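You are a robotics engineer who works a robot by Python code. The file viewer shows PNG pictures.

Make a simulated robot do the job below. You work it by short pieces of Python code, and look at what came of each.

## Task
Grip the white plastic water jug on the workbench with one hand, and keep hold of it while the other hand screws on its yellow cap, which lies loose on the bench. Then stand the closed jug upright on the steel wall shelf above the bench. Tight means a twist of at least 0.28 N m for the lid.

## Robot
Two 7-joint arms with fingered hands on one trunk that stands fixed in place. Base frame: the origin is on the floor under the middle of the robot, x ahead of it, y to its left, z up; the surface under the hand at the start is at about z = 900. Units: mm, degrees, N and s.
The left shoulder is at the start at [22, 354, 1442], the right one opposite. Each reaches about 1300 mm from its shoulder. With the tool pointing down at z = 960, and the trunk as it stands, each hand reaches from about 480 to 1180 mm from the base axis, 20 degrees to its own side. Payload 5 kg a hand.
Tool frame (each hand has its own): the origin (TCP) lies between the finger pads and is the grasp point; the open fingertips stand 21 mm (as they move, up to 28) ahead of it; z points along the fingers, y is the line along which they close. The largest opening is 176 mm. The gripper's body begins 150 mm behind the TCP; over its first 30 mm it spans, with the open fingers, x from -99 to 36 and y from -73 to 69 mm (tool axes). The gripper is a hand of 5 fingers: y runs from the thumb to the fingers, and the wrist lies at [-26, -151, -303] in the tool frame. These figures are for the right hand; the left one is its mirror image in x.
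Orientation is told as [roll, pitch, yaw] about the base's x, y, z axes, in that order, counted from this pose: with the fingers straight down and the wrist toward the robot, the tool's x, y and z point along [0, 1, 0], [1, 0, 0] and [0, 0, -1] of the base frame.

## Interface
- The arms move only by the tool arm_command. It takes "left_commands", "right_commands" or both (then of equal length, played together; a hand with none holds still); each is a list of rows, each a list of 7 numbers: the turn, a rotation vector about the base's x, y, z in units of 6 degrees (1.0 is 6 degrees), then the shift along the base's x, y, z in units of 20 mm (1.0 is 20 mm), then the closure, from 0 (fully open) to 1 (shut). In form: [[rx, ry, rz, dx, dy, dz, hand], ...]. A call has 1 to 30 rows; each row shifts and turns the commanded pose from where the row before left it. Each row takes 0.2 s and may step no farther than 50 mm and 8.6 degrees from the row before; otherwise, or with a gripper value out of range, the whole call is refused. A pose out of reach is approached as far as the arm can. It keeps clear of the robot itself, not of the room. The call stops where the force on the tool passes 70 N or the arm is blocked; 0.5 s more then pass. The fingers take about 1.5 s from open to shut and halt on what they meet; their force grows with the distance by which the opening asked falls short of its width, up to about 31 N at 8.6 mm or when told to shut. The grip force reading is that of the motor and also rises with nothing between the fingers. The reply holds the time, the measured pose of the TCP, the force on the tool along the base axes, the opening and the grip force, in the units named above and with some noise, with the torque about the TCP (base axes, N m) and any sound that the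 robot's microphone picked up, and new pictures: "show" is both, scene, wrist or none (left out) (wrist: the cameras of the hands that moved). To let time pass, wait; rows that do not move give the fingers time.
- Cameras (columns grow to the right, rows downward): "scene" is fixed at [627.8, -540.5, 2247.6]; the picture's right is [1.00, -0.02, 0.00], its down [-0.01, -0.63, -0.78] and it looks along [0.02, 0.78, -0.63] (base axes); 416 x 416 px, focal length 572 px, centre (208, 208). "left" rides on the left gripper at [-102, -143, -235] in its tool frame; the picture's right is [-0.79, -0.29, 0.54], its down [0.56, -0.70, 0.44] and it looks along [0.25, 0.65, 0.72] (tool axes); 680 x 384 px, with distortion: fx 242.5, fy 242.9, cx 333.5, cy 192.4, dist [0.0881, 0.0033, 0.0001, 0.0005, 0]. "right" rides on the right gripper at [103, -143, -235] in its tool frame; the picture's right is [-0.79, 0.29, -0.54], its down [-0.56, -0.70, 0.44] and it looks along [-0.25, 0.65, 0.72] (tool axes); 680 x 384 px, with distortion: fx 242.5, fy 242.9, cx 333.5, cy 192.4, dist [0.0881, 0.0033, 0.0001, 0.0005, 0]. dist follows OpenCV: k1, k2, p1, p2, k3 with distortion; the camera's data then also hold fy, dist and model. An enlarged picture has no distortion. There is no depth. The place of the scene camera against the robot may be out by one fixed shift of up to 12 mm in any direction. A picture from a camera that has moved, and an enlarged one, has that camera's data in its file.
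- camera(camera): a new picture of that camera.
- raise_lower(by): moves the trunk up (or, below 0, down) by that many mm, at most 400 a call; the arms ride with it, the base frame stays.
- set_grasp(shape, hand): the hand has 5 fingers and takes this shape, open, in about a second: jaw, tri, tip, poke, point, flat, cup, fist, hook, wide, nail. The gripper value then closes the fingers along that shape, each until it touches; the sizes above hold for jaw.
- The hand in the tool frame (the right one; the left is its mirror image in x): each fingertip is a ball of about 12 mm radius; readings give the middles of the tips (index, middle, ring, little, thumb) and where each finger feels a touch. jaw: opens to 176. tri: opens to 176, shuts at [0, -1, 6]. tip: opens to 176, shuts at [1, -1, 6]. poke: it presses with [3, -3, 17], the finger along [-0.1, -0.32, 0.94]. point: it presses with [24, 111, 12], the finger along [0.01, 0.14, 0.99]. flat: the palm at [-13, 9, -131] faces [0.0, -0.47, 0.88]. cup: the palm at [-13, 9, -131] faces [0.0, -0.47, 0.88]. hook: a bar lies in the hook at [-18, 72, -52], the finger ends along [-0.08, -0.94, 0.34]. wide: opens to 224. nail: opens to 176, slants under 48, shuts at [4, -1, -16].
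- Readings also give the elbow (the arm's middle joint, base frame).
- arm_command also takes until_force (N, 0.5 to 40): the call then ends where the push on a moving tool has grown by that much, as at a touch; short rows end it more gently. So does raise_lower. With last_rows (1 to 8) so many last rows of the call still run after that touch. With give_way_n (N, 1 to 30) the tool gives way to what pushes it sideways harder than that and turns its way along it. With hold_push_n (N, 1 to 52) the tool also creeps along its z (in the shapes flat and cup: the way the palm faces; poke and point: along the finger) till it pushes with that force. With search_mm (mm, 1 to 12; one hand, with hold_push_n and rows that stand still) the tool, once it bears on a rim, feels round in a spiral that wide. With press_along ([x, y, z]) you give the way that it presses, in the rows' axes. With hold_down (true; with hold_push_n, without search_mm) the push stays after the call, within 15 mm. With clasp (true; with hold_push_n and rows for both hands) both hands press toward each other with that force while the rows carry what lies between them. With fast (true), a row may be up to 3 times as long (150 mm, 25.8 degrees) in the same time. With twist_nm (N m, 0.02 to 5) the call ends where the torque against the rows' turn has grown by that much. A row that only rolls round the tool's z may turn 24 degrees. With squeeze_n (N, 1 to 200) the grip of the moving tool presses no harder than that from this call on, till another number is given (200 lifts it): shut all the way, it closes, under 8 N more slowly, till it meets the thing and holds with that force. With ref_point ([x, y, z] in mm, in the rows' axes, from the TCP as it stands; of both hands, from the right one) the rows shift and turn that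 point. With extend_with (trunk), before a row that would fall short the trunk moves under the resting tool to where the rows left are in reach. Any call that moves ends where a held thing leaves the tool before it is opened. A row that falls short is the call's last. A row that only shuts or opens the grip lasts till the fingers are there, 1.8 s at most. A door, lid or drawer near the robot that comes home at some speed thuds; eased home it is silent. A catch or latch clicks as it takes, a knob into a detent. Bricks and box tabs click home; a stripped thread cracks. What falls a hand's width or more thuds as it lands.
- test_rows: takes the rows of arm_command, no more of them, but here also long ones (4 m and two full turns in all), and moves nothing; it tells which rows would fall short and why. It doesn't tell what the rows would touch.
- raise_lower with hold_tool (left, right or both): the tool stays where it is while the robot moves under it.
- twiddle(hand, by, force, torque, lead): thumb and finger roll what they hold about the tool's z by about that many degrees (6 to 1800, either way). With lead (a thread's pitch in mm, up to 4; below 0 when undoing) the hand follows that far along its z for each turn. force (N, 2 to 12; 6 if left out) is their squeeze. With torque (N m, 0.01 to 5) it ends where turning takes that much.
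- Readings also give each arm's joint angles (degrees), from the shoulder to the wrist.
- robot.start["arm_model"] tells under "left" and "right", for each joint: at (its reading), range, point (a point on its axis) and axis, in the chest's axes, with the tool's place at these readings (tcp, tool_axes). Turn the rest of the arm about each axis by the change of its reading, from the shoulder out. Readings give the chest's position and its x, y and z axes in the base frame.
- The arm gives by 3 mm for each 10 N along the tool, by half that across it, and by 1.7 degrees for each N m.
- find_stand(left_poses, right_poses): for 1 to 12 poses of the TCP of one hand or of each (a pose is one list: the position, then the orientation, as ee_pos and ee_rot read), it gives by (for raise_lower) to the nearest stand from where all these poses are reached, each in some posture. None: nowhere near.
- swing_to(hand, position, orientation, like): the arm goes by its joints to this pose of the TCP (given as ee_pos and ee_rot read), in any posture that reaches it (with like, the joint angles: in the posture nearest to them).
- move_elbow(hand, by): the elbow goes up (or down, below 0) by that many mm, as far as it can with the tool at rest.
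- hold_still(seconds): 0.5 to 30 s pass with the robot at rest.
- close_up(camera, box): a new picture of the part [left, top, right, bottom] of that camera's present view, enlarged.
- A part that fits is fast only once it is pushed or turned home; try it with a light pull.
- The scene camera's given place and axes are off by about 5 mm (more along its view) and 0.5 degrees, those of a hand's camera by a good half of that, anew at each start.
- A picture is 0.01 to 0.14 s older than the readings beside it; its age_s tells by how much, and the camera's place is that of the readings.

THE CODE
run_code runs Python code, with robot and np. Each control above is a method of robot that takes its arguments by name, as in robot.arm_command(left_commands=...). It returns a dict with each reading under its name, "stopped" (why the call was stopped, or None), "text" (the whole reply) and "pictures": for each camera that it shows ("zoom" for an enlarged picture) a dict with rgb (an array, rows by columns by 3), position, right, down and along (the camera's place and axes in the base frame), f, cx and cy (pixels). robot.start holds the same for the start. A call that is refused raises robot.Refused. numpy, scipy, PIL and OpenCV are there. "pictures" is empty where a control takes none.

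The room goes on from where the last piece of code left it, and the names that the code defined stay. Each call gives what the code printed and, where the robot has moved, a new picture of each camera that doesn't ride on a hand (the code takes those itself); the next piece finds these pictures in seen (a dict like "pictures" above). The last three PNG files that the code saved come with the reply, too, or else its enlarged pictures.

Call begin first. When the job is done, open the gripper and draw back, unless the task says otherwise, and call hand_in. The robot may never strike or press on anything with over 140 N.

Request:
begin()

```text
The code runs in /workdir/runs/start0.
time: 0.0
left_ee_pos: [518.7, 757.2, 1573.5]
left_ee_rot: [0.0, 0.1, 0.0]
left_contact_force: [-0.3, 0.4, -0.7]
left_torque: [0.02, 0.0, 0.03]
left_grip_width: 175.6
left_gripper_force: 0.1
left_shape: jaw
left_fingertips: [[-10.2, 99.5, 6.0], [18.7, 99.5, 8.0], [47.9, 100.4, 0.8], [74.5, 97.6, -31.7], [-0.1, -100.9, 4.2]]
left_joint angles: [28.7, 107.7, 11.0, 97.1, 107.4, -88.8, 10.0]
left_elbow: [-17.2, 825.8, 1600.4]
right_ee_pos: [556.1, 80.6, 1578.5]
right_ee_rot: [-0.1, 0.1, 0.0]
right_contact_force: [0.2, 0.1, -0.3]
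right_torque: [0.01, 0.0, 0.02]
right_grip_width: 175.6
right_gripper_force: 0.1
right_shape: jaw
right_fingertips: [[10.7, 99.7, 5.6], [-18.3, 99.7, 7.3], [-48.9, 101.3, 0.3], [-75.4, 98.1, -32.2], [0.4, -101.1, 3.6]]
right_joint angles: [137.1, 9.6, -84.6, 95.4, -80.7, 96.1, -93.3]
right_elbow: [361.3, -398.7, 1807.4]
trunk travel left (down, up): [-600.0, 201.0]
chest position: [23.1, 0.9, 1441.1]
chest axes: [[0.9997, 0.0, -0.0234], [0.0, 1.0, -0.0001], [0.0234, 0.0001, 0.9997]]
at 0 s; pictures: scene
```

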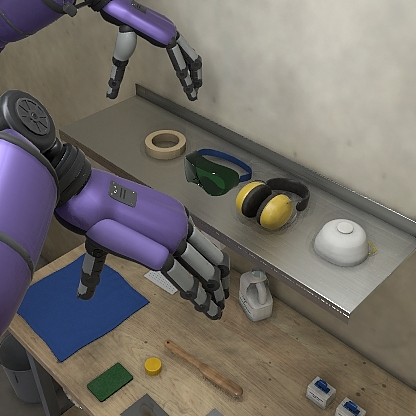

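```python
import json, cv2
from PIL import Image
print(robot.start.keys())
print(robot.start['arm_model'])
for k,v in robot.start['pictures'].items():
    print(k,{a:b for a,b in v.items() if a!='rgb'})
def save(p,name,scale=1):
    im=Image.fromarray(np.array(p['rgb']).astype(np.uint8))
    if scale!=1: im=im.resize((int(im.width*scale),int(im.height*scale)),Image.LANCZOS)
    im.save(name)
L=robot.camera(camera='left'); R=robot.camera(camera='right')
print(L['text'])
save(L['pictures']['left'],'l.png',1.5); save(R['pictures']['right'],'r.png',1.5)
save(robot.start['pictures']['scene'],'s.png',2.5)
for k,v in {**L['pictures'],**R['pictures']}.items():
    print(k,{a:b for a,b in v.items() if a!='rgb'})
```

```text
dict_keys(['stopped', 'text', 'time', 'left_ee_pos', 'left_ee_rot', 'left_contact_force', 'left_torque', 'left_grip_width', 'left_gripper_force', 'left_shape', 'left_fingertips', 'left_joint angles', 'left_elbow', 'right_ee_pos', 'right_ee_rot', 'right_contact_force', 'right_torque', 'right_grip_width', 'right_gripper_force', 'right_shape', 'right_fingertips', 'right_joint angles', 'right_elbow', 'trunk travel left (down, up)', 'chest position', 'chest axes', 'pictures', 'arm_model'])
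{'left': {'at': [28.68, 107.67, 11.04, 97.09, 107.35, -88.76, 10.02], 'range': [[-66.0, 170.0], [-23.0, 147.0], [-147.0, 147.0], [2.0, 144.0], [-164.0, 164.0], [-115.0, 115.0], [-172.0, 172.0]], 'point': [[-0.6, 268.2, 0.3], [-0.6, 353.9, 0.3], [-23.0, 496.6, 39.9], [-47.1, 827.4, 155.8], [65.5, 836.0, 257.5], [309.0, 781.1, 447.0], [343.7, 781.1, 404.3]], 'axis': [[0.0, -1.0, -0.0001], [0.8704, -0.0001, 0.4924], [0.1494, -0.9528, -0.2643], [0.6271, 0.298, -0.7197], [-0.7771, 0.1754, -0.6045], [-0.1355, -0.9845, -0.1114], [-0.6314, -0.0008, 0.7755]], 'slides': [False, False, False, False, False, False, False], 'tcp': [471.0, 755.2, 150.1], 'tool_axes': [[0.0006, 1.0, 0.0015], [0.9993, -0.0007, 0.0375], [0.0375, 0.0015, -0.9993]]}, 'right': {'at': [137.11, 9.56, -84.57, 95.41, -80.69, 96.05, -93.25], 'range': [[-66.0, 170.0], [-23.0, 147.0], [-147.0, 147.0], [2.0, 144.0], [-164.0, 164.0], [-115.0, 115.0], [-172.0, 172.0]], 'point': [[-0.6, -268.6, 0.2], [-0.6, -354.3, 0.2], [98.4, -379.2, 109.8], [330.7, -401.2, 372.5], [351.8, -257.5, 417.1], [344.9, 53.7, 453.5], [379.6, 53.6, 410.9]], 'axis': [[0.0, -1.0, -0.0001], [0.7424, 0.0001, -0.67], [0.6607, -0.1661, 0.732], [-0.7496, -0.0934, 0.6553], [-0.022, 0.993, 0.1164], [-0.7741, 0.0568, -0.6305], [0.6315, -0.0013, -0.7754]], 'slides': [False, False, False, False, False, False, False], 'tcp': [506.9, 79.5, 156.8], 'tool_axes': [[0.0008, 1.0, -0.001], [0.9993, -0.0008, 0.0377], [0.0377, -0.001, -0.9993]]}}
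scene {'position': array([ 627.8, -540.5, 2247.6]), 'right': array([ 0.9998, -0.0195,  0.    ]), 'down': array([-0.0123, -0.6304, -0.7761]), 'along': array([ 0.0151,  0.776 , -0.6306]), 'f': 571.5, 'cx': 208.0, 'cy': 208.0, 'age_s': 0.022}
right {'position': array([ 412.2,  185.2, 1812.8]), 'right': array([ 0.2872, -0.7902,  0.5414]), 'down': array([-0.7019, -0.5582, -0.4424]), 'along': array([ 0.6518, -0.2529, -0.715 ]), 'f': 242.5, 'cx': 333.5, 'cy': 192.4, 'fy': 242.9, 'dist': array([0.0881, 0.0033, 0.0001, 0.0005, 0.    ]), 'model': 'radial', 'age_s': 0.053}
left {'position': array([ 376.6,  654.6, 1806. ]), 'right': array([-0.2889, -0.7901, -0.5407]), 'down': array([-0.7019,  0.5588, -0.4417]), 'along': array([ 0.6511,  0.2519, -0.716 ]), 'f': 242.5, 'cx': 333.5, 'cy': 192.4, 'fy': 242.9, 'dist': array([0.0881, 0.0033, 0.0001, 0.0005, 0.    ]), 'model': 'radial', 'age_s': 0.032}
taken
left {'position': array([ 376.6,  654.6, 1806. ]), 'right': array([-0.2889, -0.7901, -0.5407]), 'down': array([-0.7019,  0.5588, -0.4417]), 'along': array([ 0.6511,  0.2519, -0.716 ]), 'f': 242.5, 'cx': 333.5, 'cy': 192.4, 'fy': 242.9, 'dist': array([0.0881, 0.0033, 0.0001, 0.0005, 0.    ]), 'model': 'radial', 'age_s': 0.032}
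right {'position': array([ 412.2,  185.2, 1812.8]), 'right': array([ 0.2872, -0.7902,  0.5414]), 'down': array([-0.7019, -0.5582, -0.4424]), 'along': array([ 0.6518, -0.2529, -0.715 ]), 'f': 242.5, 'cx': 333.5, 'cy': 192.4, 'fy': 242.9, 'dist': array([0.0881, 0.0033, 0.0001, 0.0005, 0.    ]), 'model': 'radial', 'age_s': 0.053}
at 0 s; pictures: l.png, r.png, s.png
```

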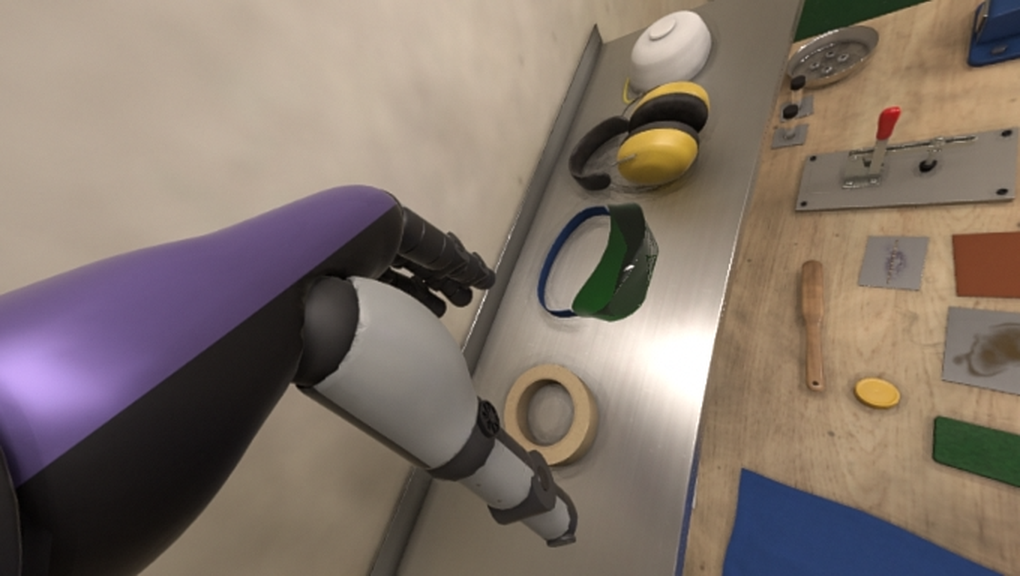

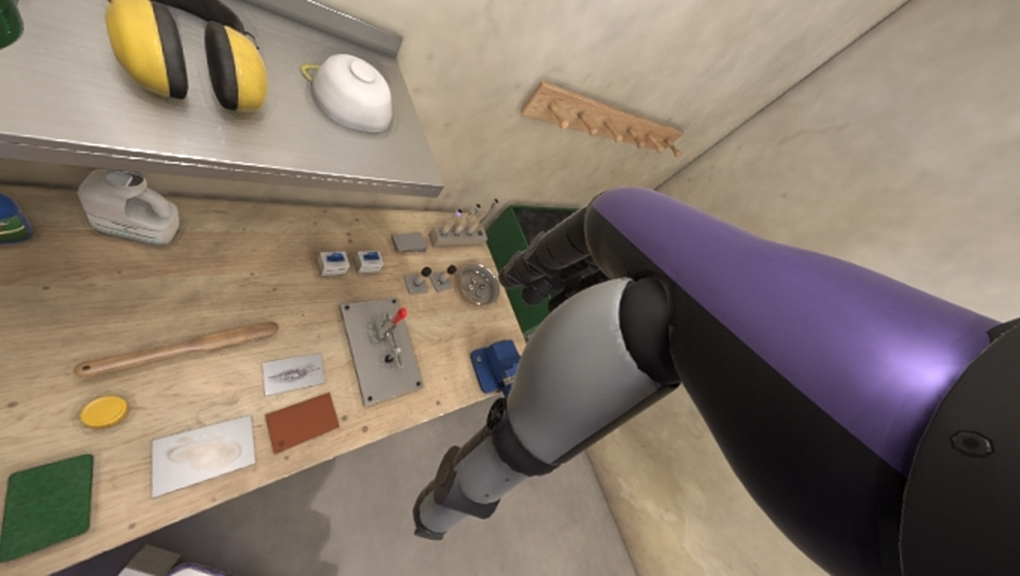

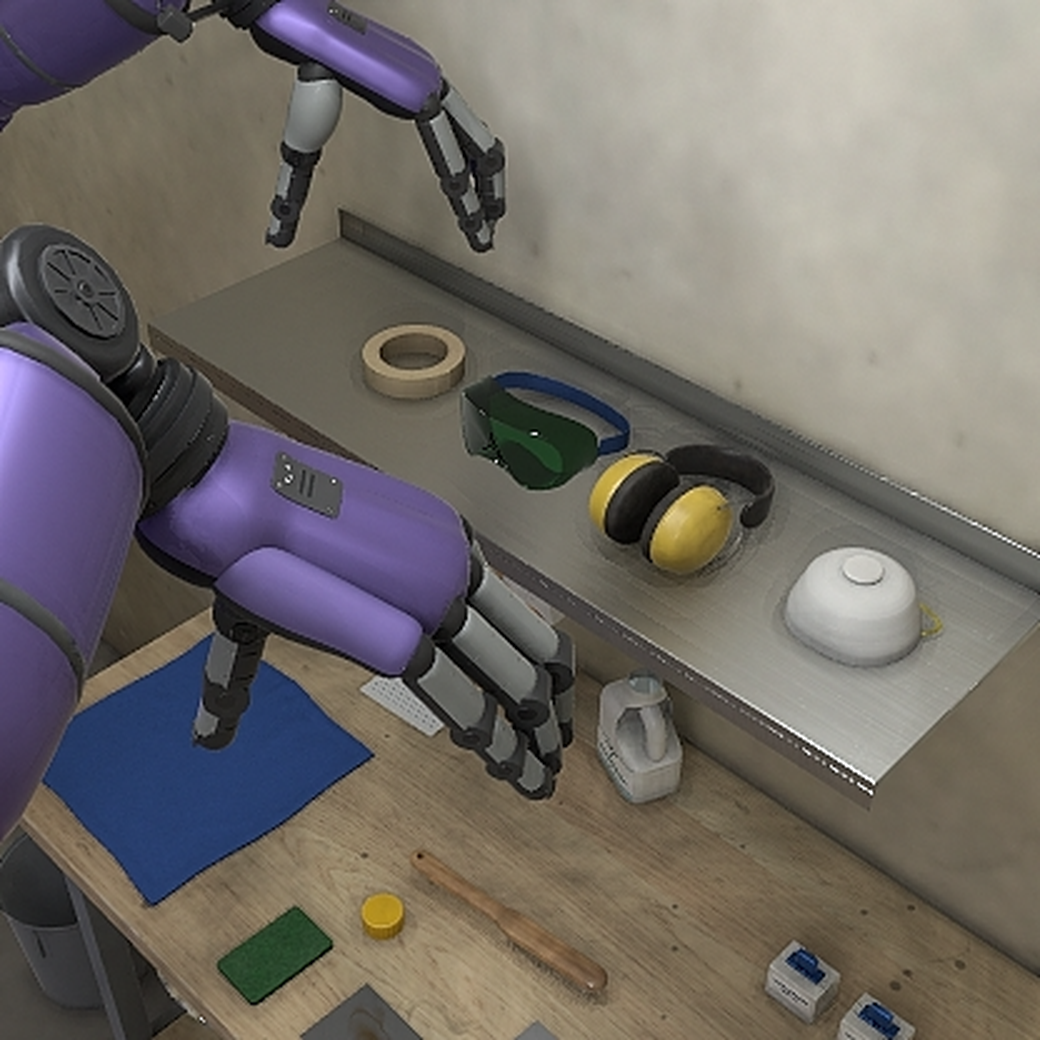

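```python
from scipy.spatial.transform import Rotation as Rot
np.set_printoptions(precision=1,suppress=True,linewidth=160)
def ray(p,u,v):
    if 'dist' in p and p['dist'] is not None:
        K=np.array([[p['f'],0,p['cx']],[0,p.get('fy',p['f']),p['cy']],[0,0,1.]])
        xy=cv2.undistortPointsIter(np.array([[[u,v]]],float),K,np.array(p['dist'],float),None,None,(cv2.TERM_CRITERIA_COUNT|cv2.TERM_CRITERIA_EPS,100,1e-9))[0,0]
    else:
        xy=[(u-p['cx'])/p['f'],(v-p['cy'])/p.get('fy',p['f'])]
    d=xy[0]*np.array(p['right'])+xy[1]*np.array(p['down'])+np.array(p['along'])
    return np.array(p['position'],float),d/np.linalg.norm(d)
def onz(p,u,v,z):
    o,d=ray(p,u,v); return o+d*(z-o[2])/d[2]
def tri(*obs):
    A=np.zeros((3,3));b=np.zeros(3);rs=[]
    for p,u,v in obs:
        o,d=ray(p,u,v);M=np.eye(3)-np.outer(d,d);A+=M;b+=M@o;rs.append((o,M))
    X=np.linalg.solve(A,b)
    return X,[round(float(np.linalg.norm(M@(X-o))),1) for o,M in rs]
def proj(p,X):
    d=np.array(X,float)-np.array(p['position'])
    x=d@np.array(p['right']);y=d@np.array(p['down']);z=d@np.array(p['along'])
    x=x/z;y=y/z
    if 'dist' in p and p['dist'] is not None:
        k1,k2,p1,p2,k3=p['dist'];r2=x*x+y*y;s=1+k1*r2+k2*r2*r2+k3*r2**3
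        x,y=x*s+2*p1*x*y+p2*(r2+2*x*x),y*s+p1*(r2+2*y*y)+2*p2*x*y
    return np.array([p['cx']+p['f']*x,p['cy']+p.get('fy',p['f'])*y]).T
S0=robot.start['pictures']['scene'];L0=L['pictures']['left'];R0=R['pictures']['right']
def zoom(cam,box,name=None):
    r=robot.close_up(camera=cam,box=[int(b) for b in box]);p=r['pictures']['zoom']
    if name: save(p,name)
    return p
zs=zoom('scene',[221,260,291,330],'zs.png'); print({a:b for a,b in zs.items() if a!='rgb'},zs['rgb'].shape)
zr=zoom('right',[40,90,140,190],'zr.png'); print({a:b for a,b in zr.items() if a!='rgb'},zr['rgb'].shape)
zc=zoom('scene',[128,342,178,392],'zc.png')
print('cap',tri((S0,382/2.5,911/2.5),(L0,877/1.5,392/1.5),(R0,104/1.5,411/1.5)))
print('neck',tri((S0,646/2.5,685/2.5),(R0,124/1.5,179/1.5)))
print('shelf front right corner',tri((S0,874/2.5,787/2.5),(R0,442/1.5,186/1.5)))
print('shelf back right top',tri((L0,596/1.5,25/1.5),(R0,402/1.5,37/1.5)))
print('brush hole',tri((S0,419/2.5,857/2.5),(L0,815/1.5,383/1.5),(R0,82/1.5,370/1.5)))
print('mask',tri((S0,863/2.5,569/2.5),(L0,661/1.5,28/1.5),(R0,363/1.5,71/1.5)))
```

```text
{'position': array([ 627.8, -540.5, 2247.6]), 'right': array([ 1., -0.,  0.]), 'down': array([-0. , -0.6, -0.8]), 'along': array([ 0. ,  0.8, -0.6]), 'f': 3396.2, 'cx': -77.3, 'cy': -309.0, 'age_s': 0.022} (416, 416, 3)
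{'position': array([ 412.2,  185.2, 1812.8]), 'right': array([ 0.3, -0.8,  0.5]), 'down': array([-0.7, -0.6, -0.4]), 'along': array([ 0.7, -0.3, -0.7]), 'f': 994.7, 'cx': 1256.4, 'cy': 393.9, 'age_s': 0.053} (385, 680, 3)
cap (array([503. , 418.4, 915.5]), [9.6, 2.9, 7.4])
neck (array([ 799.8,  627.4, 1054.6]), [5.1, 5.1])
shelf front right corner (array([ 924.8,  200.6, 1374.3]), [5.0, 5.0])
shelf back right top (array([1151.8,  413.1, 1410.2]), [2.6, 2.6])
brush hole (array([542.2, 477.9, 934.6]), [9.4, 4.6, 4.8])
mask (array([ 948.8,  389.3, 1437.1]), [6.7, 5.3, 4.9])
at 0 s; pictures: zs.png, zr.png, zc.png
```

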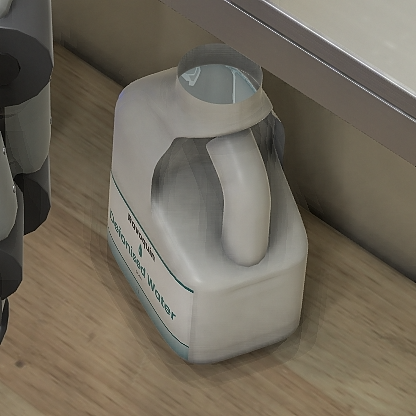

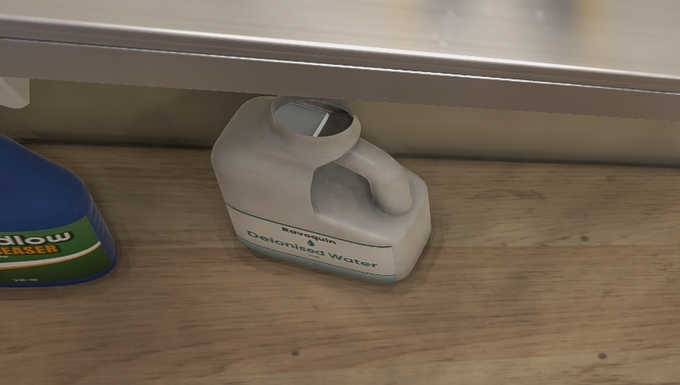

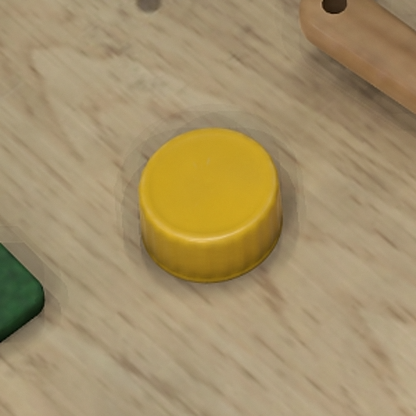

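```python
for n,(u,v) in dict(fr=(874,787),fl=(149,325),bl=(342,238),br=(1039,592),tape=(414,362)).items():
    print('shelf S',n,onz(S0,u/2.5,v/2.5,1370))
for n,(u,v) in dict(f1=(800,10),f2=(680,570),b1=(603,42),b2=(400,560),tape=(551,414)).items():
    print('shelf L',n,onz(L0,u/1.5,v/1.5,1370))
for n,(u,v) in dict(f1=(442,186),f2=(0,135),b1=(397,56)).items():
    print('shelf R',n,onz(R0,u/1.5,v/1.5,1370))
for n,(u,v) in dict(back1=(1039,975),back2=(700,748),front1=(20,815),front2=(230,1039),left1=(210,612),left2=(80,690),jugfl=(632,803),jugfr=(680,790),jugb=(598,752),brushend=(603,985),sponge1=(298,908),sponge2=(332,945),cloth1=(373,755),cloth2=(153,905)).items():
    print('bench S',n,onz(S0,u/2.5,v/2.5,900))
for n,(u,v) in dict(back1=(0,184),back2=(480,213),front1=(30,576),front2=(490,398),jug1=(90,226),jug2=(165,247),jug3=(179,228),deg=(33,235)).items():
    print('bench R',n,onz(R0,u/1.5,v/1.5,900))
print(tri((zs,219,72),(zr,312,115)))
print(tri((zs,188,360),(zr,392,280)))
print(tri((zs,191,290),(zr,392,246)))
print(tri((zs,114,182),(zr,226,204)))
z=zoom('right',[0,60,120,200],'z1.png')
z=zoom('scene',[110,220,250,360],'z2.png')
```

```text
shelf S fr [ 922.6  198.8 1370. ]
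shelf S fl [ 221.6  909.9 1370. ]
shelf S bl [ 431.1 1119.2 1370. ]
shelf S br [1122.7  425.5 1370. ]
shelf S tape [ 534.8  824.2 1370. ]
shelf L f1 [ 871.3  263.1 1370. ]
shelf L f2 [ 379.9  753.2 1370. ]
shelf L b1 [1154.9  409.5 1370. ]
shelf L b2 [ 489.5 1074.9 1370. ]
shelf L tape [ 549.3  809.  1370. ]
shelf R f1 [ 936.5  203.7 1370. ]
shelf R f2 [ 620.4  517.2 1370. ]
shelf R b1 [1164.2  414.  1370. ]
bench S back1 [1202.6  331.8  900. ]
bench S back2 [876.3 661.5 900. ]
bench S front1 [ 53.  571.6 900. ]
bench S front2 [343.8 273.2 900. ]
bench S left1 [226.6 924.1 900. ]
bench S left2 [ 79.3 777.4 900. ]
bench S jugfl [784.2 575.6 900. ]
bench S jugfr [844.1 594.6 900. ]
bench S jugb [748.4 657.4 900. ]
bench S brushend [733.4 328.8 900. ]
bench S sponge1 [397.8 433.1 900. ]
bench S sponge2 [439.9 384.1 900. ]
bench S cloth1 [468.2 657.9 900. ]
bench S cloth2 [234.6 440.3 900. ]
bench R back1 [762.3 796.2 900. ]
bench R back2 [1502.8   54.3  900. ]
bench R front1 [329.8 325.6 900. ]
bench R front2 [ 872.5 -235.3  900. ]
bench R jug1 [766.5 676.2 900. ]
bench R jug2 [797.3 578.6 900. ]
bench R jug3 [848.  594.1 900. ]
bench R deg [708.7 703.8 900. ]
(array([ 796.9,  622.3, 1066.9]), [4.6, 4.6])
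(array([787.8, 573.8, 913.8]), [7.5, 7.5])
(array([785.2, 566.6, 974.6]), [6.9, 6.9])
(array([755.8, 661.3, 953.6]), [10.0, 10.0])
at 0 s; pictures: z1.png, z2.png
```

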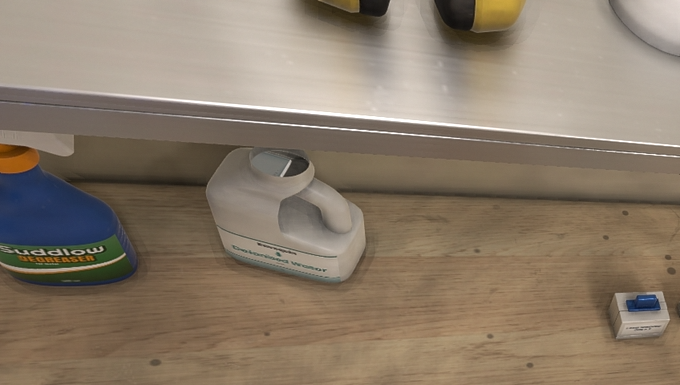

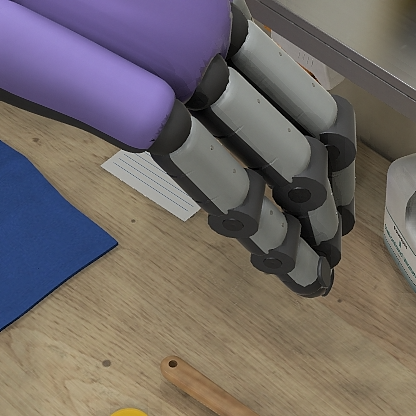

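```python
from scipy.optimize import least_squares
AM=robot.start['arm_model']
RB=np.array([[0,1,0],[1,0,0],[0,0,-1.]]).T
def rpy2R(r): return Rot.from_euler('xyz',r,degrees=True).as_matrix()@RB
def R2rpy(Rm): return Rot.from_matrix(Rm@RB.T).as_euler('xyz',degrees=True)
ST=dict(robot.start)
def upd(r):
    for k,v in r.items():
        if k not in('pictures',): ST[k]=v
    return r
def pose(h): return np.array(ST[h+'_ee_pos'],float),rpy2R(ST[h+'_ee_rot'])
def chest(): return np.array(ST['chest position'],float),np.array(ST['chest axes'],float).T
def fk(h,q,ch=None):
    m=AM[h];cp,cR=ch or chest()
    Rm=np.eye(3);t=np.zeros(3);pts=[]
    for i in range(7):
        p=np.array(m['point'][i]);a=np.array(m['axis'][i]);a=a/np.linalg.norm(a)
        pts.append(Rm@p+t)
        Ri=Rot.from_rotvec(a*np.radians(q[i]-m['at'][i])).as_matrix()
        t=Rm@(p-Ri@p)+t;Rm=Rm@Ri
    P=cR@(Rm@np.array(m['tcp'])+t)+cp
    return P,cR@Rm@np.array(m['tool_axes']).T,np.array([cR@p+cp for p in pts])
def ik(h,P,Rm,q0,ch=None,w=0.02):
    rg=np.array(AM[h]['range']);q0=np.clip(q0,rg[:,0]+3.1,rg[:,1]-3.1)
    def f(q):
        p,r,_=fk(h,q,ch)
        return np.r_[p-P,np.degrees(Rot.from_matrix(r@Rm.T).as_rotvec())*5,w*(q-q0)]
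    s=least_squares(f,q0,bounds=(rg[:,0]+3,rg[:,1]-3))
    return s.x,np.linalg.norm(s.fun[:6])
s2=np.sqrt(.5)
def ab(P): P=np.array(P,float); return np.stack([(P[...,0]+P[...,1])*s2,(P[...,1]-P[...,0])*s2,P[...,2]],-1)
def xy(a,b,z): return np.array([(a-b)*s2,(a+b)*s2,z])
def sideR(az,pitch,roll=0):
    az=np.radians(az);pt=np.radians(pitch)
    z=np.array([np.cos(az)*np.cos(pt),np.sin(az)*np.cos(pt),-np.sin(pt)]);y=np.array([-np.sin(az),np.cos(az),0]);x=np.cross(y,z)
    return np.stack([x,y,z],1)@Rot.from_euler('z',roll,degrees=True).as_matrix()
for h in('left','right'):
    p,r,pts=fk(h,ST[h+'_joint angles']);print(p,R2rpy(r));print(pts)
    P,Rm=pose(h);print('tool frame joints',(pts-P)@Rm)
rng=np.random.default_rng(0)
def sols(h,P,Rm,n=12,ch=None):
    rg=np.array(AM[h]['range']);out=[]
    for i in range(n):
        q,e=ik(h,P,Rm,rg.mean(1)+rng.uniform(-.4,.4,7)*(rg[:,1]-rg[:,0]),ch)
        if e<2: out.append(q)
    return out
for nm,P,Rm in [('grasp',[807,635,990],sideR(17,25)),('shelf',xy(900,370,1460),sideR(60,25))]:
    print(nm,R2rpy(Rm))
    for q in sols('left',np.array(P),Rm):
        print(q,'elbow',fk('left',q)[2][3],'wr',fk('left',q)[2][5])
```

```text
[ 497.1  756.  1579.9] [ 0.1 -0.7 -0.1]
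[[  22.5  269.1 1441.4]
 [  22.5  354.8 1441.4]
 [   1.   497.5 1481.5]
 [ -20.5  828.2 1598.1]
 [  94.5  836.8 1697.1]
 [ 342.4  781.9 1880.7]
 [ 376.1  781.9 1837.1]]
tool frame joints [[-488.1 -496.   133. ]
 [-402.4 -496.   133. ]
 [-259.7 -517.5   92.9]
 [  71.  -539.2  -23.6]
 [  79.6 -424.4 -122.8]
 [  24.7 -176.8 -306.9]
 [  24.7 -143.1 -263.4]]
[ 534.    79.6 1586. ] [-0.1 -0.8 -0.1]
[[  22.5 -267.7 1441.3]
 [  22.5 -353.4 1441.3]
 [ 124.  -378.4 1548.6]
 [ 362.5 -400.6 1805.7]
 [ 384.8 -256.9 1849.8]
 [ 379.    54.3 1886.4]
 [ 412.7   54.1 1843. ]]
tool frame joints [[-348.1 -533.4  138.7]
 [-433.8 -533.4  138.8]
 [-458.9 -432.    31.5]
 [-481.6 -194.  -226. ]
 [-338.  -171.8 -270.4]
 [ -26.9 -177.6 -307.6]
 [ -27.  -143.8 -264.2]]
grasp [-65.   0. 107.]
[ 29.   46.1 -49.2 102.8 161.   97.8 -11. ] elbow [ 218.3  695.2 1131. ] wr [ 578.1  407.3 1094.1]
[ 15.7 -20.   25.6 102.7 -62.7 -45.3 112.3] elbow [178.3 199.  992. ] wr [ 578.1  407.4 1094.2]
[  86.3   47.1 -128.2  102.8 -161.    97.8   30.9] elbow [ 381.   700.6 1392.3] wr [ 578.1  407.4 1094.2]
[  58.9   53.3  -90.4  102.7    0.9 -101.3 -169. ] elbow [ 301.1  733.4 1269.2] wr [ 578.2  407.3 1094.2]
[  58.9   53.3  -90.4  102.7    0.9 -101.3 -169. ] elbow [ 301.1  733.3 1269.2] wr [ 578.2  407.3 1094.2]
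[ 15.6 -20.   25.6 102.8 117.4  45.3 -67.7] elbow [178.3 199.  992. ] wr [ 578.2  407.3 1094.1]
[ 11.7  22.8 -14.7 102.7 -41.1 -82.9 143.7] elbow [146.9 539.7 993.2] wr [ 578.2  407.4 1094.3]
[ 28.8  45.9 -48.9 102.7 -19.2 -97.7 168.7] elbow [ 217.5  694.3 1129.6] wr [ 578.2  407.3 1094.2]
shelf [-65.   0. 150.]
[149.3 -20.  126.9 136.8 -89.2  24.6  42. ] elbow [ 289.4  211.7 1840. ] wr [ 362.6  575.4 1564.1]
[  37.8   24.    24.5  136.7  114.3  112.  -104.7] elbow [ 321.5  571.8 1103.7] wr [ 362.7  575.4 1564.1]
[  71.4  -20.    53.1  136.7   96.7   54.8 -119.9] elbow [ 482.4  211.7 1305.1] wr [ 362.7  575.5 1564.2]
[  42.    15.9   27.6  136.7  110.3  103.1 -108.5] elbow [ 361.8  507.9 1106.8] wr [ 362.7  575.4 1564.1]
[  57.1   -6.8   40.2  136.7  101.4   75.  -116.3] elbow [ 454.   319.3 1190.3] wr [ 362.8  575.5 1564.2]
[ 59.5  -9.4  42.3 136.7 -79.5 -71.3  62.9] elbow [ 461.9  297.3 1208.6] wr [ 362.6  575.5 1564.2]
[  37.8   24.    24.6  136.7  -65.7 -112.    75.3] elbow [ 321.6  571.9 1103.8] wr [ 362.6  575.5 1564.2]
[ 55.5  -4.9  38.8 136.7 -77.9 -77.7  64.2] elbow [ 447.9  335.5 1178.4] wr [ 362.6  575.5 1564.2]
at 0 s; pictures: none, as the robot has not moved
```

```python
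def ortho(p,z,a0,a1,b0,b1,s=1.0,grid=100,name=None):
    A,B=np.meshgrid(np.arange(a1,a0,-1/s),np.arange(b1,b0,-1/s),indexing='ij')
    X=np.stack([(A-B)*s2,(A+B)*s2,np.full_like(A,z)],-1).reshape(-1,3)
    uv=proj(p,X).reshape(A.shape+(2,)).astype(np.float32)
    bad=((X-p['position'])@p['along']<=0).reshape(A.shape);uv[bad]=-10
    im=cv2.remap(np.array(p['rgb']).astype(np.uint8),uv[...,0]-.5,uv[...,1]-.5,cv2.INTER_CUBIC)
    for a in range(int(np.ceil(a0/grid))*grid,int(a1),grid):
        y=int((a1-a)*s);cv2.line(im,(0,y),(im.shape[1],y),(0,255,255),1);cv2.putText(im,str(a),(2,y-2),0,.4,(255,0,0),1)
    for b in range(int(np.ceil(b0/grid))*grid,int(b1),grid):
        x=int((b1-b)*s);cv2.line(im,(x,0),(x,im.shape[0]),(0,255,255),1);cv2.putText(im,str(b),(x+2,12),0,.4,(255,0,0),1)
    if name: Image.fromarray(im).save(name)
    return im
ortho(R0,900,400,1150,-700,300,1,name='o1.png');ortho(S0,900,400,1150,-500,550,1,name='o2.png')
for nm,P in [('cap',[503,418,912]),('s1',xy(650,-60,1060)),('s2',xy(660,-170,1060)),('s3',xy(700,-380,1060))]:
    print(nm,P)
    q=np.array(ST['right_joint angles'])
    for yaw in range(0,181,20):
        q2,e=ik('right',np.array(P),rpy2R([0,0,yaw]),q)
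        print(yaw,round(e),q2,fk('right',q2)[2][3])
```

```text
cap [503, 418, 912]
0 52 [  56.3  -20.   -90.3   80.2 -161.    91.8  -85. ] [ 399.8 -148.1 1184.2]
20 19 [  57.2  -20.   -90.    79.1 -159.2   83.7 -102.3] [ 404.2 -148.1 1190.8]
40 0 [  74.2  -20.  -103.3   78.4 -139.4   64.8 -107.3] [ 458.7 -149.  1305.1]
60 0 [  86.3  -20.  -114.    78.  -123.4   42.  -120.7] [ 477.8 -151.1 1393.2]
80 0 [  83.9  -17.8 -111.3   73.1 -103.8   34.1 -159.2] [ 482.7 -168.2 1374.4]
100 50 [  93.5  -20.  -122.5   77.8  -94.5   18.7 -169. ] [ 481.4 -153.5 1445.5]
120 108 [  98.8  -20.  -129.7   84.  -104.9    4.6 -169. ] [ 480.5 -156.  1484.2]
140 114 [  98.5  -20.  -136.6   70.3 -161.   -33.3 -125. ] [ 482.2 -158.9 1478.9]
160 153 [  99.7  -20.  -138.3   70.  -161.   -41.  -139.7] [ 481.7 -159.6 1487.9]
180 108 [ 70.5 -20.  -90.   54.7 -74.7  78.3  72.1] [ 451.5 -148.1 1285. ]
s1 [ 502.   417.2 1060. ]
0 58 [  77.   -20.   -90.    86.9 -139.6   94.3  -77.6] [ 466.3 -148.1 1334.3]
20 24 [  77.4  -20.   -90.    86.  -139.8   86.6  -94.9] [ 467.1 -148.1 1337.7]
40 0 [  91.5  -20.  -100.    84.5 -124.3   66.5 -104.9] [ 479.3 -148.7 1443. ]
60 0 [  99.   -17.9 -106.7   84.1 -111.2   46.2 -123.8] [ 483.2 -166.6 1499.7]
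80 0 [  92.5  -15.  -101.3   79.4  -98.1   43.2 -160. ] [ 495.4 -189.6 1450.2]
100 55 [ 101.9  -15.7 -111.2   84.5  -90.    28.4 -169. ] [ 487.1 -185.3 1521.6]
120 117 [ 115.4  -20.  -125.8   91.5  -93.     3.5 -169. ] [ 447.9 -154.6 1614.9]
140 99 [ 112.5  -20.  -132.6   73.4 -161.   -40.5 -115. ] [ 458.2 -157.2 1590.6]
160 136 [ 113.1  -20.  -133.8   72.5 -161.   -48.7 -130.2] [ 457.  -157.7 1594.5]
180 101 [ 83.7 -20.  -90.   57.7 -61.5  81.1  76.3] [ 475.8 -148.1 1387.2]
s2 [ 586.9  346.5 1060. ]
0 5 [  79.9  -20.   -90.1   78.9 -137.3   95.8  -83.8] [ 471.2 -148.1 1356.8]
20 0 [ 102.7  -18.6 -110.    84.1 -115.4   65.3  -85.7] [ 476.9 -161.4 1526.3]
40 0 [ 100.1  -12.8 -108.3   86.4 -116.6   54.2 -105.9] [ 496.7 -208.6 1509.9]
60 0 [  96.9   -8.8 -106.    84.6 -108.4   44.3 -134.3] [ 508.4 -241.9 1485.9]
80 6 [  95.1   -7.6 -104.8   80.   -90.    38.9 -169. ] [ 511.7 -251.9 1471.4]
100 76 [ 106.5   -9.6 -118.1   88.3  -90.    20.7 -169. ] [ 495.4 -238.6 1558.5]
120 44 [ 113.5  -20.  -138.8   68.  -161.   -40.8 -100. ] [ 457.5 -159.9 1596. ]
140 75 [ 112.   -20.  -139.7   64.5 -161.   -51.7 -115.8] [ 461.7 -160.3 1584.2]
160 113 [ 112.4  -20.  -140.9   63.8 -161.   -59.2 -131.7] [ 461.1 -160.8 1586.6]
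180 79 [ 84.9 -20.  -90.   47.5 -61.7  89.8  68.1] [ 476.9 -148.1 1396.9]
s3 [ 763.7  226.3 1060. ]
0 0 [ 100.2  -11.1 -112.2   73.6 -112.8   68.2  -85.6] [ 501.3 -224.  1509. ]
20 0 [  98.7   -5.  -110.1   77.8 -115.    57.1 -103.7] [ 513.5 -275.5 1499.6]
40 0 [  96.2   -0.5 -107.3   77.3 -109.1   46.8 -129.5] [ 520.  -313.6 1480. ]
60 0 [  90.2    1.9  -99.3   72.3  -96.2   44.8 -165.6] [ 522.6 -333.6 1432.7]
80 65 [ 100.9    1.5 -115.4   80.3  -90.    27.8 -169. ] [ 517.  -332.9 1516.1]
100 41 [ 109.2  -11.8 -144.    59.8 -161.   -40.3  -92.8] [ 490.8 -230.3 1568.5]
120 66 [ 105.6  -12.9 -144.    51.5 -161.   -54.5 -107.4] [ 495.5 -221.1 1538.1]
140 102 [ 103.4  -13.9 -144.    46.2 -161.   -65.4 -121.2] [ 496.4 -212.4 1519.6]
160 146 [ 103.   -14.6 -144.    44.2 -161.   -72.8 -134.6] [ 495.2 -206.3 1515.6]
180 86 [ 86.6 -20.  -90.   26.6 -66.5  99.1  48.7] [ 478.  -148.1 1409.9]
at 0 s; pictures: o1.png, o2.png
```

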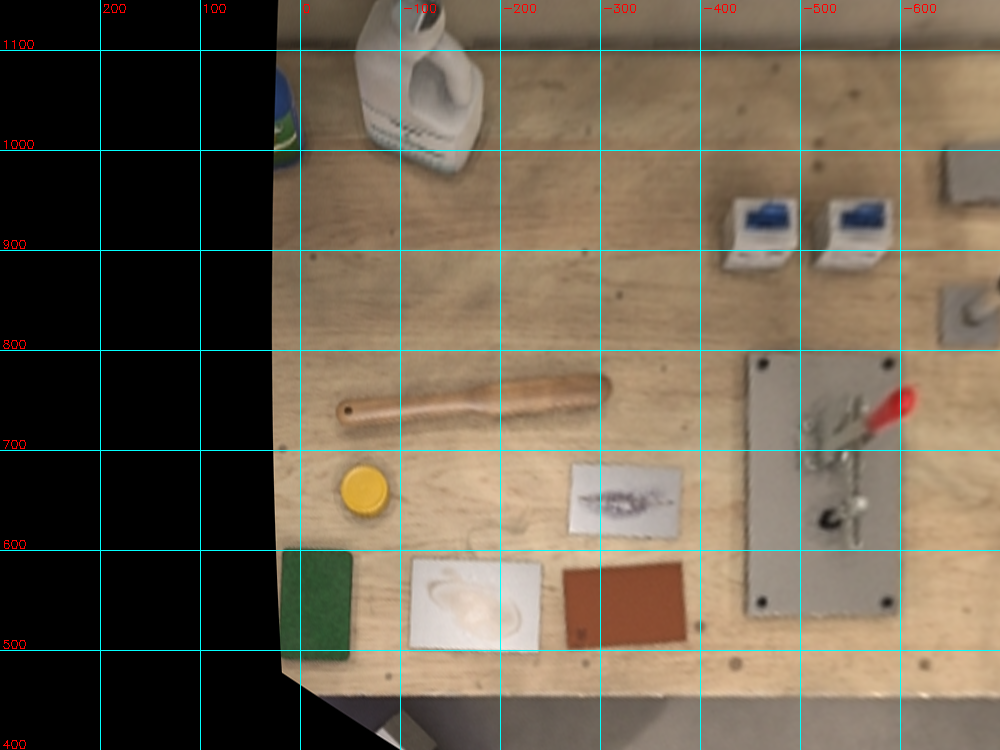

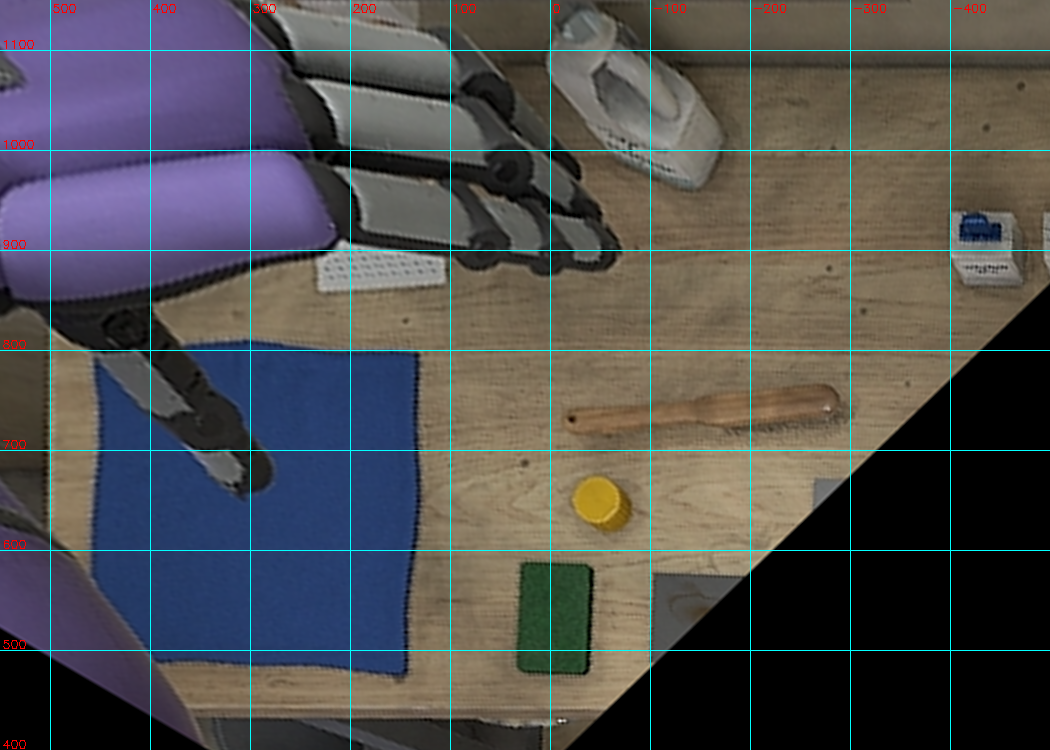

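```python
GR={'left':0.,'right':0.}
def mkrows(h,wps,step=30,astep=6,start=None,grip=None,ease=False):
    P,Rm=start or pose(h);rows=[];g=GR[h] if grip is None else grip
    for P2,R2 in wps:
        P2=P if P2 is None else np.array(P2,float);R2=Rm if R2 is None else R2
        rv=np.degrees(Rot.from_matrix(R2@Rm.T).as_rotvec());d=P2-P
        n=int(max(1,np.ceil(np.linalg.norm(d)/step),np.ceil(np.linalg.norm(rv)/astep)))
        if ease:
            n=int(np.ceil(n*1.5));t=np.linspace(0,1,n+1);w=np.diff(3*t**2-2*t**3)
        else: w=np.full(n,1/n)
        for k in w: rows.append([*map(float,rv*k/6),*map(float,d*k/20),float(g)])
        P,Rm=P2,R2
    return rows
def rep(h,r=None):
    r=r or ST
    print(h,'t',r.get('time'),'stop',r.get('stopped'),'pos',r[h+'_ee_pos'],'ab',ab(r[h+'_ee_pos'])[:2],'rot',r[h+'_ee_rot'],'F',r[h+'_contact_force'],'T',r[h+'_torque'],'w',r[h+'_grip_width'],'gf',r[h+'_gripper_force'],'\n   q',r[h+'_joint angles'],'elb',r[h+'_elbow'])
def cmd(h,rows,quiet=False,**kw):
    for i in range(0,len(rows),30):
        r=upd(robot.arm_command(**{h+'_commands':rows[i:i+30]},**kw))
        GR[h]=rows[i:i+30][-1][6]
        if r['stopped']: break
    if not quiet: rep(h,r)
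    return r
def move(h,wps,step=30,astep=6,grip=None,ease=False,**kw): return cmd(h,mkrows(h,wps,step,astep,grip=grip,ease=ease),**kw)
def test(h,wps,**kw):
    rows=mkrows(h,wps,step=kw.get('step',200),astep=kw.get('astep',30))
    r=robot.test_rows(**{h+'_commands':rows});print(len(rows),r['text']);return r
def cam(h,name=None,scale=1.5):
    p=robot.camera(camera=h)['pictures'][h]
    if name: save(p,name,scale)
    return p
wps=[(xy(620,170,1573),None),(xy(620,100,1250),sideR(17,55)),(xy(700,0,1100),sideR(17,25))]
test('left',wps)
# own tracking
def track(h,wps,q=None,n=6,start=None):
    P,Rm=start or pose(h);q=np.array(ST[h+'_joint angles']) if q is None else np.array(q)
    p0,r0,_=fk(h,ST[h+'_joint angles']);off=p0-pose(h)[0]
    for P2,R2 in wps:
        P2=P if P2 is None else np.array(P2,float);R2=Rm if R2 is None else R2
        rv=Rot.from_matrix(R2@Rm.T).as_rotvec();em=0
        for t in np.linspace(0,1,n+1)[1:]:
            q,e=ik(h,P+(P2-P)*t+off,Rot.from_rotvec(rv*t).as_matrix()@Rm,q);em=max(em,e)
        pts=fk(h,q)[2];print(round(em),q,'elb',pts[3]-off,'wr(ab)',ab(pts[5]-off));P,Rm=P2,R2
    return q
track('left',wps+[([807,635,975],None),([587,346,1000],None),(xy(620,100,1500),sideR(25,25)),(xy(900,370,1450),sideR(45,25))])
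```

```text
7 left hand would fall short: row 4, 5, 6, 7 (row 4: joint 4 at its end (1 is at the shoulder); short by 73.0 mm and 25.0 degrees; the last pose is in reach with the trunk moved by 50.0 mm; with extend_with the robot looks for a place from which the rows are in reach)
left fingertips at the last pose, as now bent (base frame): [[474.0, 591.0, 1107.0], [463.0, 588.0, 1080.0], [444.0, 583.0, 1056.0], [407.0, 569.0, 1045.0], [527.0, 397.0, 1098.0]]
0 [  55.   109.3    9.4  124.7  121.4 -100.8   36.3] elb [ -73.4  825.3 1563.5] wr(ab) [ 532.3  294.8 1876. ]
146 [ -3.4 144.   15.  141.  112.1 -83.4 169. ] elb [ 107.6  641.8 1841. ] wr(ab) [ 549.9  -15.  1597.8]
230 [-63.   99.4  50.9 141.   42.1 -95.1 169. ] elb [ 152.4  843.9 1463. ] wr(ab) [ 625.5   43.6 1367.5]
198 [ 12.4  32.  -23.9 104.9 -35.1 -89.4 152.3] elb [ 165.9  607.8 1019.9] wr(ab) [ 696.9 -120.8 1079.2]
0 [   0.4   12.7  -44.1  124.3  -67.7 -112.   144.5] elb [ 69.5 441.2 942.4] wr(ab) [ 337.  -169.6 1104.2]
112 [  67.1  -20.   -15.1  141.  -119.  -112.    34.4] elb [ 485.5  176.2 1282. ] wr(ab) [ 357.5  -56.9 1700.8]
110 [  42.5   23.7   34.2  141.   -51.2 -112.    61.3] elb [ 366.8  575.7 1121.6] wr(ab) [ 646.4  209.  1579.4]
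at 0 s; pictures: scene
```

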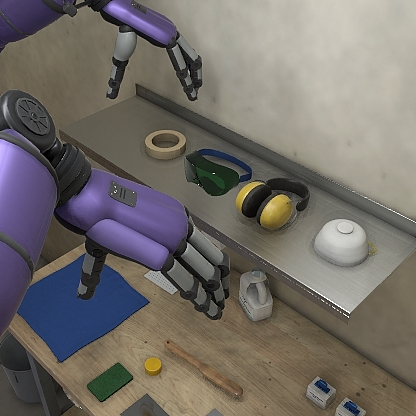

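```python
def ch_at(dz):
    cp,cR=chest();return cp+np.array([22,0,dz-6.]),Rot.from_euler('y',.8,degrees=True).as_matrix()@cR
def chT(): 
    cp,cR=chest();return cp+np.array([20,0,0.]),Rot.from_euler('y',.81,degrees=True).as_matrix()@cR
for h in('left','right'):
    p,r,_=fk(h,ST[h+'_joint angles'],chT());print(p-pose(h)[0],R2rpy(r))
def ch_at(dz):
    cp,cR=chT();return cp+np.array([0,0,dz]),cR
def best(h,P,Rm,q0,ch):
    rg=np.array(AM[h]['range']);mid=rg.mean(1);half=(rg[:,1]-rg[:,0])/2
    def f(q):
        p,r,_=fk(h,q,ch)
        return np.r_[p-P,np.degrees(Rot.from_matrix(r@Rm.T).as_rotvec())*5,3*((q-mid)/half)**3]
    s=least_squares(f,np.clip(q0,rg[:,0]+1,rg[:,1]-1),bounds=(rg[:,0],rg[:,1]))
    return s.x,np.linalg.norm(s.fun[:6])
qA=[15,20,-10,103,130,80,-40]
for dz in(-200,0,190):
    print('dz',dz)
    for nm,P,Rm in [('grasp',[807,635,975],sideR(17,25,-10)),('pre',[680,596,1030],sideR(17,25,-10)),('scr17',[587,346,975],sideR(17,25,-10)),('scr0',[587,346,975],sideR(0,25,-10)),('scr-15',[587,346,975],sideR(-15,25,-10)),
        ('lift',xy(700,-150,1350),sideR(-10,25,-10)),('top',xy(700,-100,1600),sideR(-10,25,-10)),('sh10',xy(920,380,1450),sideR(10,25,-10)),('sh45',xy(920,380,1450),sideR(45,25,-10)),('sh70',xy(920,380,1450),sideR(70,25,-10))]:
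        q,e=best('left',np.array(P),Rm,qA,ch_at(dz));pts=fk('left',q,ch_at(dz))[2]
        print(nm,round(e),q,'elb',pts[3],'wr',pts[5])
print(sideR(17,25,-10)[2])
```

```text
[ 0.3 -1.2 -0.3] [ 0.1  0.1 -0.1]
[-0.1 -1.   0.2] [-0.1 -0.  -0.1]
dz -200
grasp 0 [ 22.3  -0.7   7.1 116.8 132.8  84.9 -67.8] elb [255.5 353.  788.4] wr [ 589.6  408.4 1103.2]
pre 0 [ 17.1  -4.    4.2 136.1 129.   94.4 -77.9] elb [213.  322.4 771.9] wr [ 462.6  369.4 1158.2]
scr17 0 [  2.1 -12.6 -31.4 136.4  99.  102.4 -60.9] elb [ 80.2 226.9 759. ] wr [ 369.6  119.4 1103.1]
scr0 17 [ -2.5  -6.9 -29.1 144.  113.4  94.6 -67.1] elb [ 41.9 277.3 746.9] wr [ 328.2  174.1 1094.9]
scr-15 63 [ -5.5  -2.4 -25.3 144.  124.1  85.4 -68.3] elb [ 16.3 317.8 742.9] wr [ 328.4  204.2 1064.5]
lift 41 [  57.4  -23.    -6.2  144.   113.1  115.  -125.8] elb [ 442.9  156.1 1016.2] wr [ 330.9  263.6 1451.7]
top 66 [  94.4  -23.     9.2  124.2  107.   115.  -141. ] elb [ 501.7  165.1 1302.1] wr [ 295.9  313.5 1688.6]
sh10 0 [ 105.2   14.9   45.5  125.4  122.6  110.1 -172. ] elb [ 498.2  508.2 1380.4] wr [ 138.6  720.8 1578.3]
sh45 0 [  90.1    1.3   36.9  126.8  100.9   84.2 -137.2] elb [ 541.6  388.1 1260.3] wr [ 296.3  617.1 1578.3]
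sh70 0 [  81.8    1.1   32.   115.7   78.8   82.1 -105.1] elb [ 539.5  383.5 1189.4] wr [ 432.   609.3 1578.2]
dz 0
grasp 0 [  9.8   3.6   3.2 104.7 132.1  72.8 -45.7] elb [152.4 388.1 954.2] wr [ 589.5  408.4 1103.2]
pre 0 [ -1.5   2.7   0.3 125.4 131.3  81.3 -50.8] elb [ 54.2 378.6 941.6] wr [ 462.6  369.4 1158.2]
scr17 0 [-10.9  -5.1 -28.4 122.7 105.9  92.3 -33.6] elb [-30.6 293.2 950.1] wr [ 369.5  119.4 1103.2]
scr0 0 [-17.1   4.8 -26.5 131.6 118.9  80.2 -39.5] elb [-84.  380.4 957.8] wr [ 312.8  192.9 1103.2]
scr-15 0 [-20.6  17.3 -23.1 136.8 134.1  70.9 -42.2] elb [-105.5  489.7  982.7] wr [ 282.5  269.1 1103.1]
lift 69 [  33.6  -19.1  -13.4  144.   115.5  113.2 -107.7] elb [ 323.1  183.6 1063.9] wr [ 381.   232.3 1520. ]
top 56 [  67.2  -23.    -0.4  144.   109.9  115.  -136. ] elb [ 476.9  159.5 1287.4] wr [ 303.8  294.9 1694.1]
sh10 0 [  82.4   16.1   65.6  139.6  145.8  113.7 -172. ] elb [ 509.4  525.6 1383.2] wr [ 138.6  720.9 1578.4]
sh45 0 [  63.2    0.8   47.3  141.2  119.8   87.  -129.7] elb [ 494.2  388.8 1228.4] wr [ 296.4  617.2 1578.3]
sh70 0 [ 57.4  -1.1  38.1 128.4  91.3  84.2 -96.7] elb [ 472.9  367.7 1186.2] wr [ 432.   609.3 1578.2]
dz 190
grasp 0 [  7.1   5.4  -0.1  84.2 124.9  61.1 -23.4] elb [ 128.8  401.7 1140.6] wr [ 589.5  408.4 1103.2]
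pre 0 [ -7.5   6.4  -3.5 106.7 126.6  69.8 -27.4] elb [   2.4  407.9 1135.3] wr [ 462.5  369.4 1158.2]
scr17 0 [-12.1  -1.2 -27.2 101.6 108.6  85.  -10.7] elb [ -41.7  327.8 1138.7] wr [ 369.5  119.5 1103.2]
scr0 0 [-18.    8.7 -27.3 109.5 115.2  71.  -15.9] elb [ -90.6  413.3 1152.5] wr [ 312.8  192.9 1103.2]
scr-15 0 [-20.7  19.8 -27.2 113.8 123.2  59.3 -18.3] elb [-105.9  508.2 1178.7] wr [ 282.5  269.1 1103.2]
lift 47 [ -5.4  -0.5 -19.1 144.  128.8  85.2 -67.3] elb [  18.6  338.5 1131.7] wr [ 342.   243.3 1448.1]
top 86 [  46.5  -23.    -5.7  144.   109.   115.  -123.3] elb [ 392.9  156.3 1334.1] wr [ 366.6  266.  1782.4]
sh10 89 [-66.   33.7  54.4 143.1 164.   58.4 -16.6] elb [-317.3  656.4 1457.9] wr [ 144.8  671.4 1457.6]
sh45 0 [  26.1   -1.4   52.   143.9  138.7   86.8 -100.4] elb [ 272.5  371.7 1187.2] wr [ 296.4  617.1 1578.2]
sh70 0 [ 32.   -4.   41.3 130.7 103.6  87.3 -77.1] elb [ 321.3  344.4 1215.8] wr [ 432.   609.3 1578.2]
[-0.9 -0.2 -0.4]
at 0 s; pictures: none, as the robot has not moved
```

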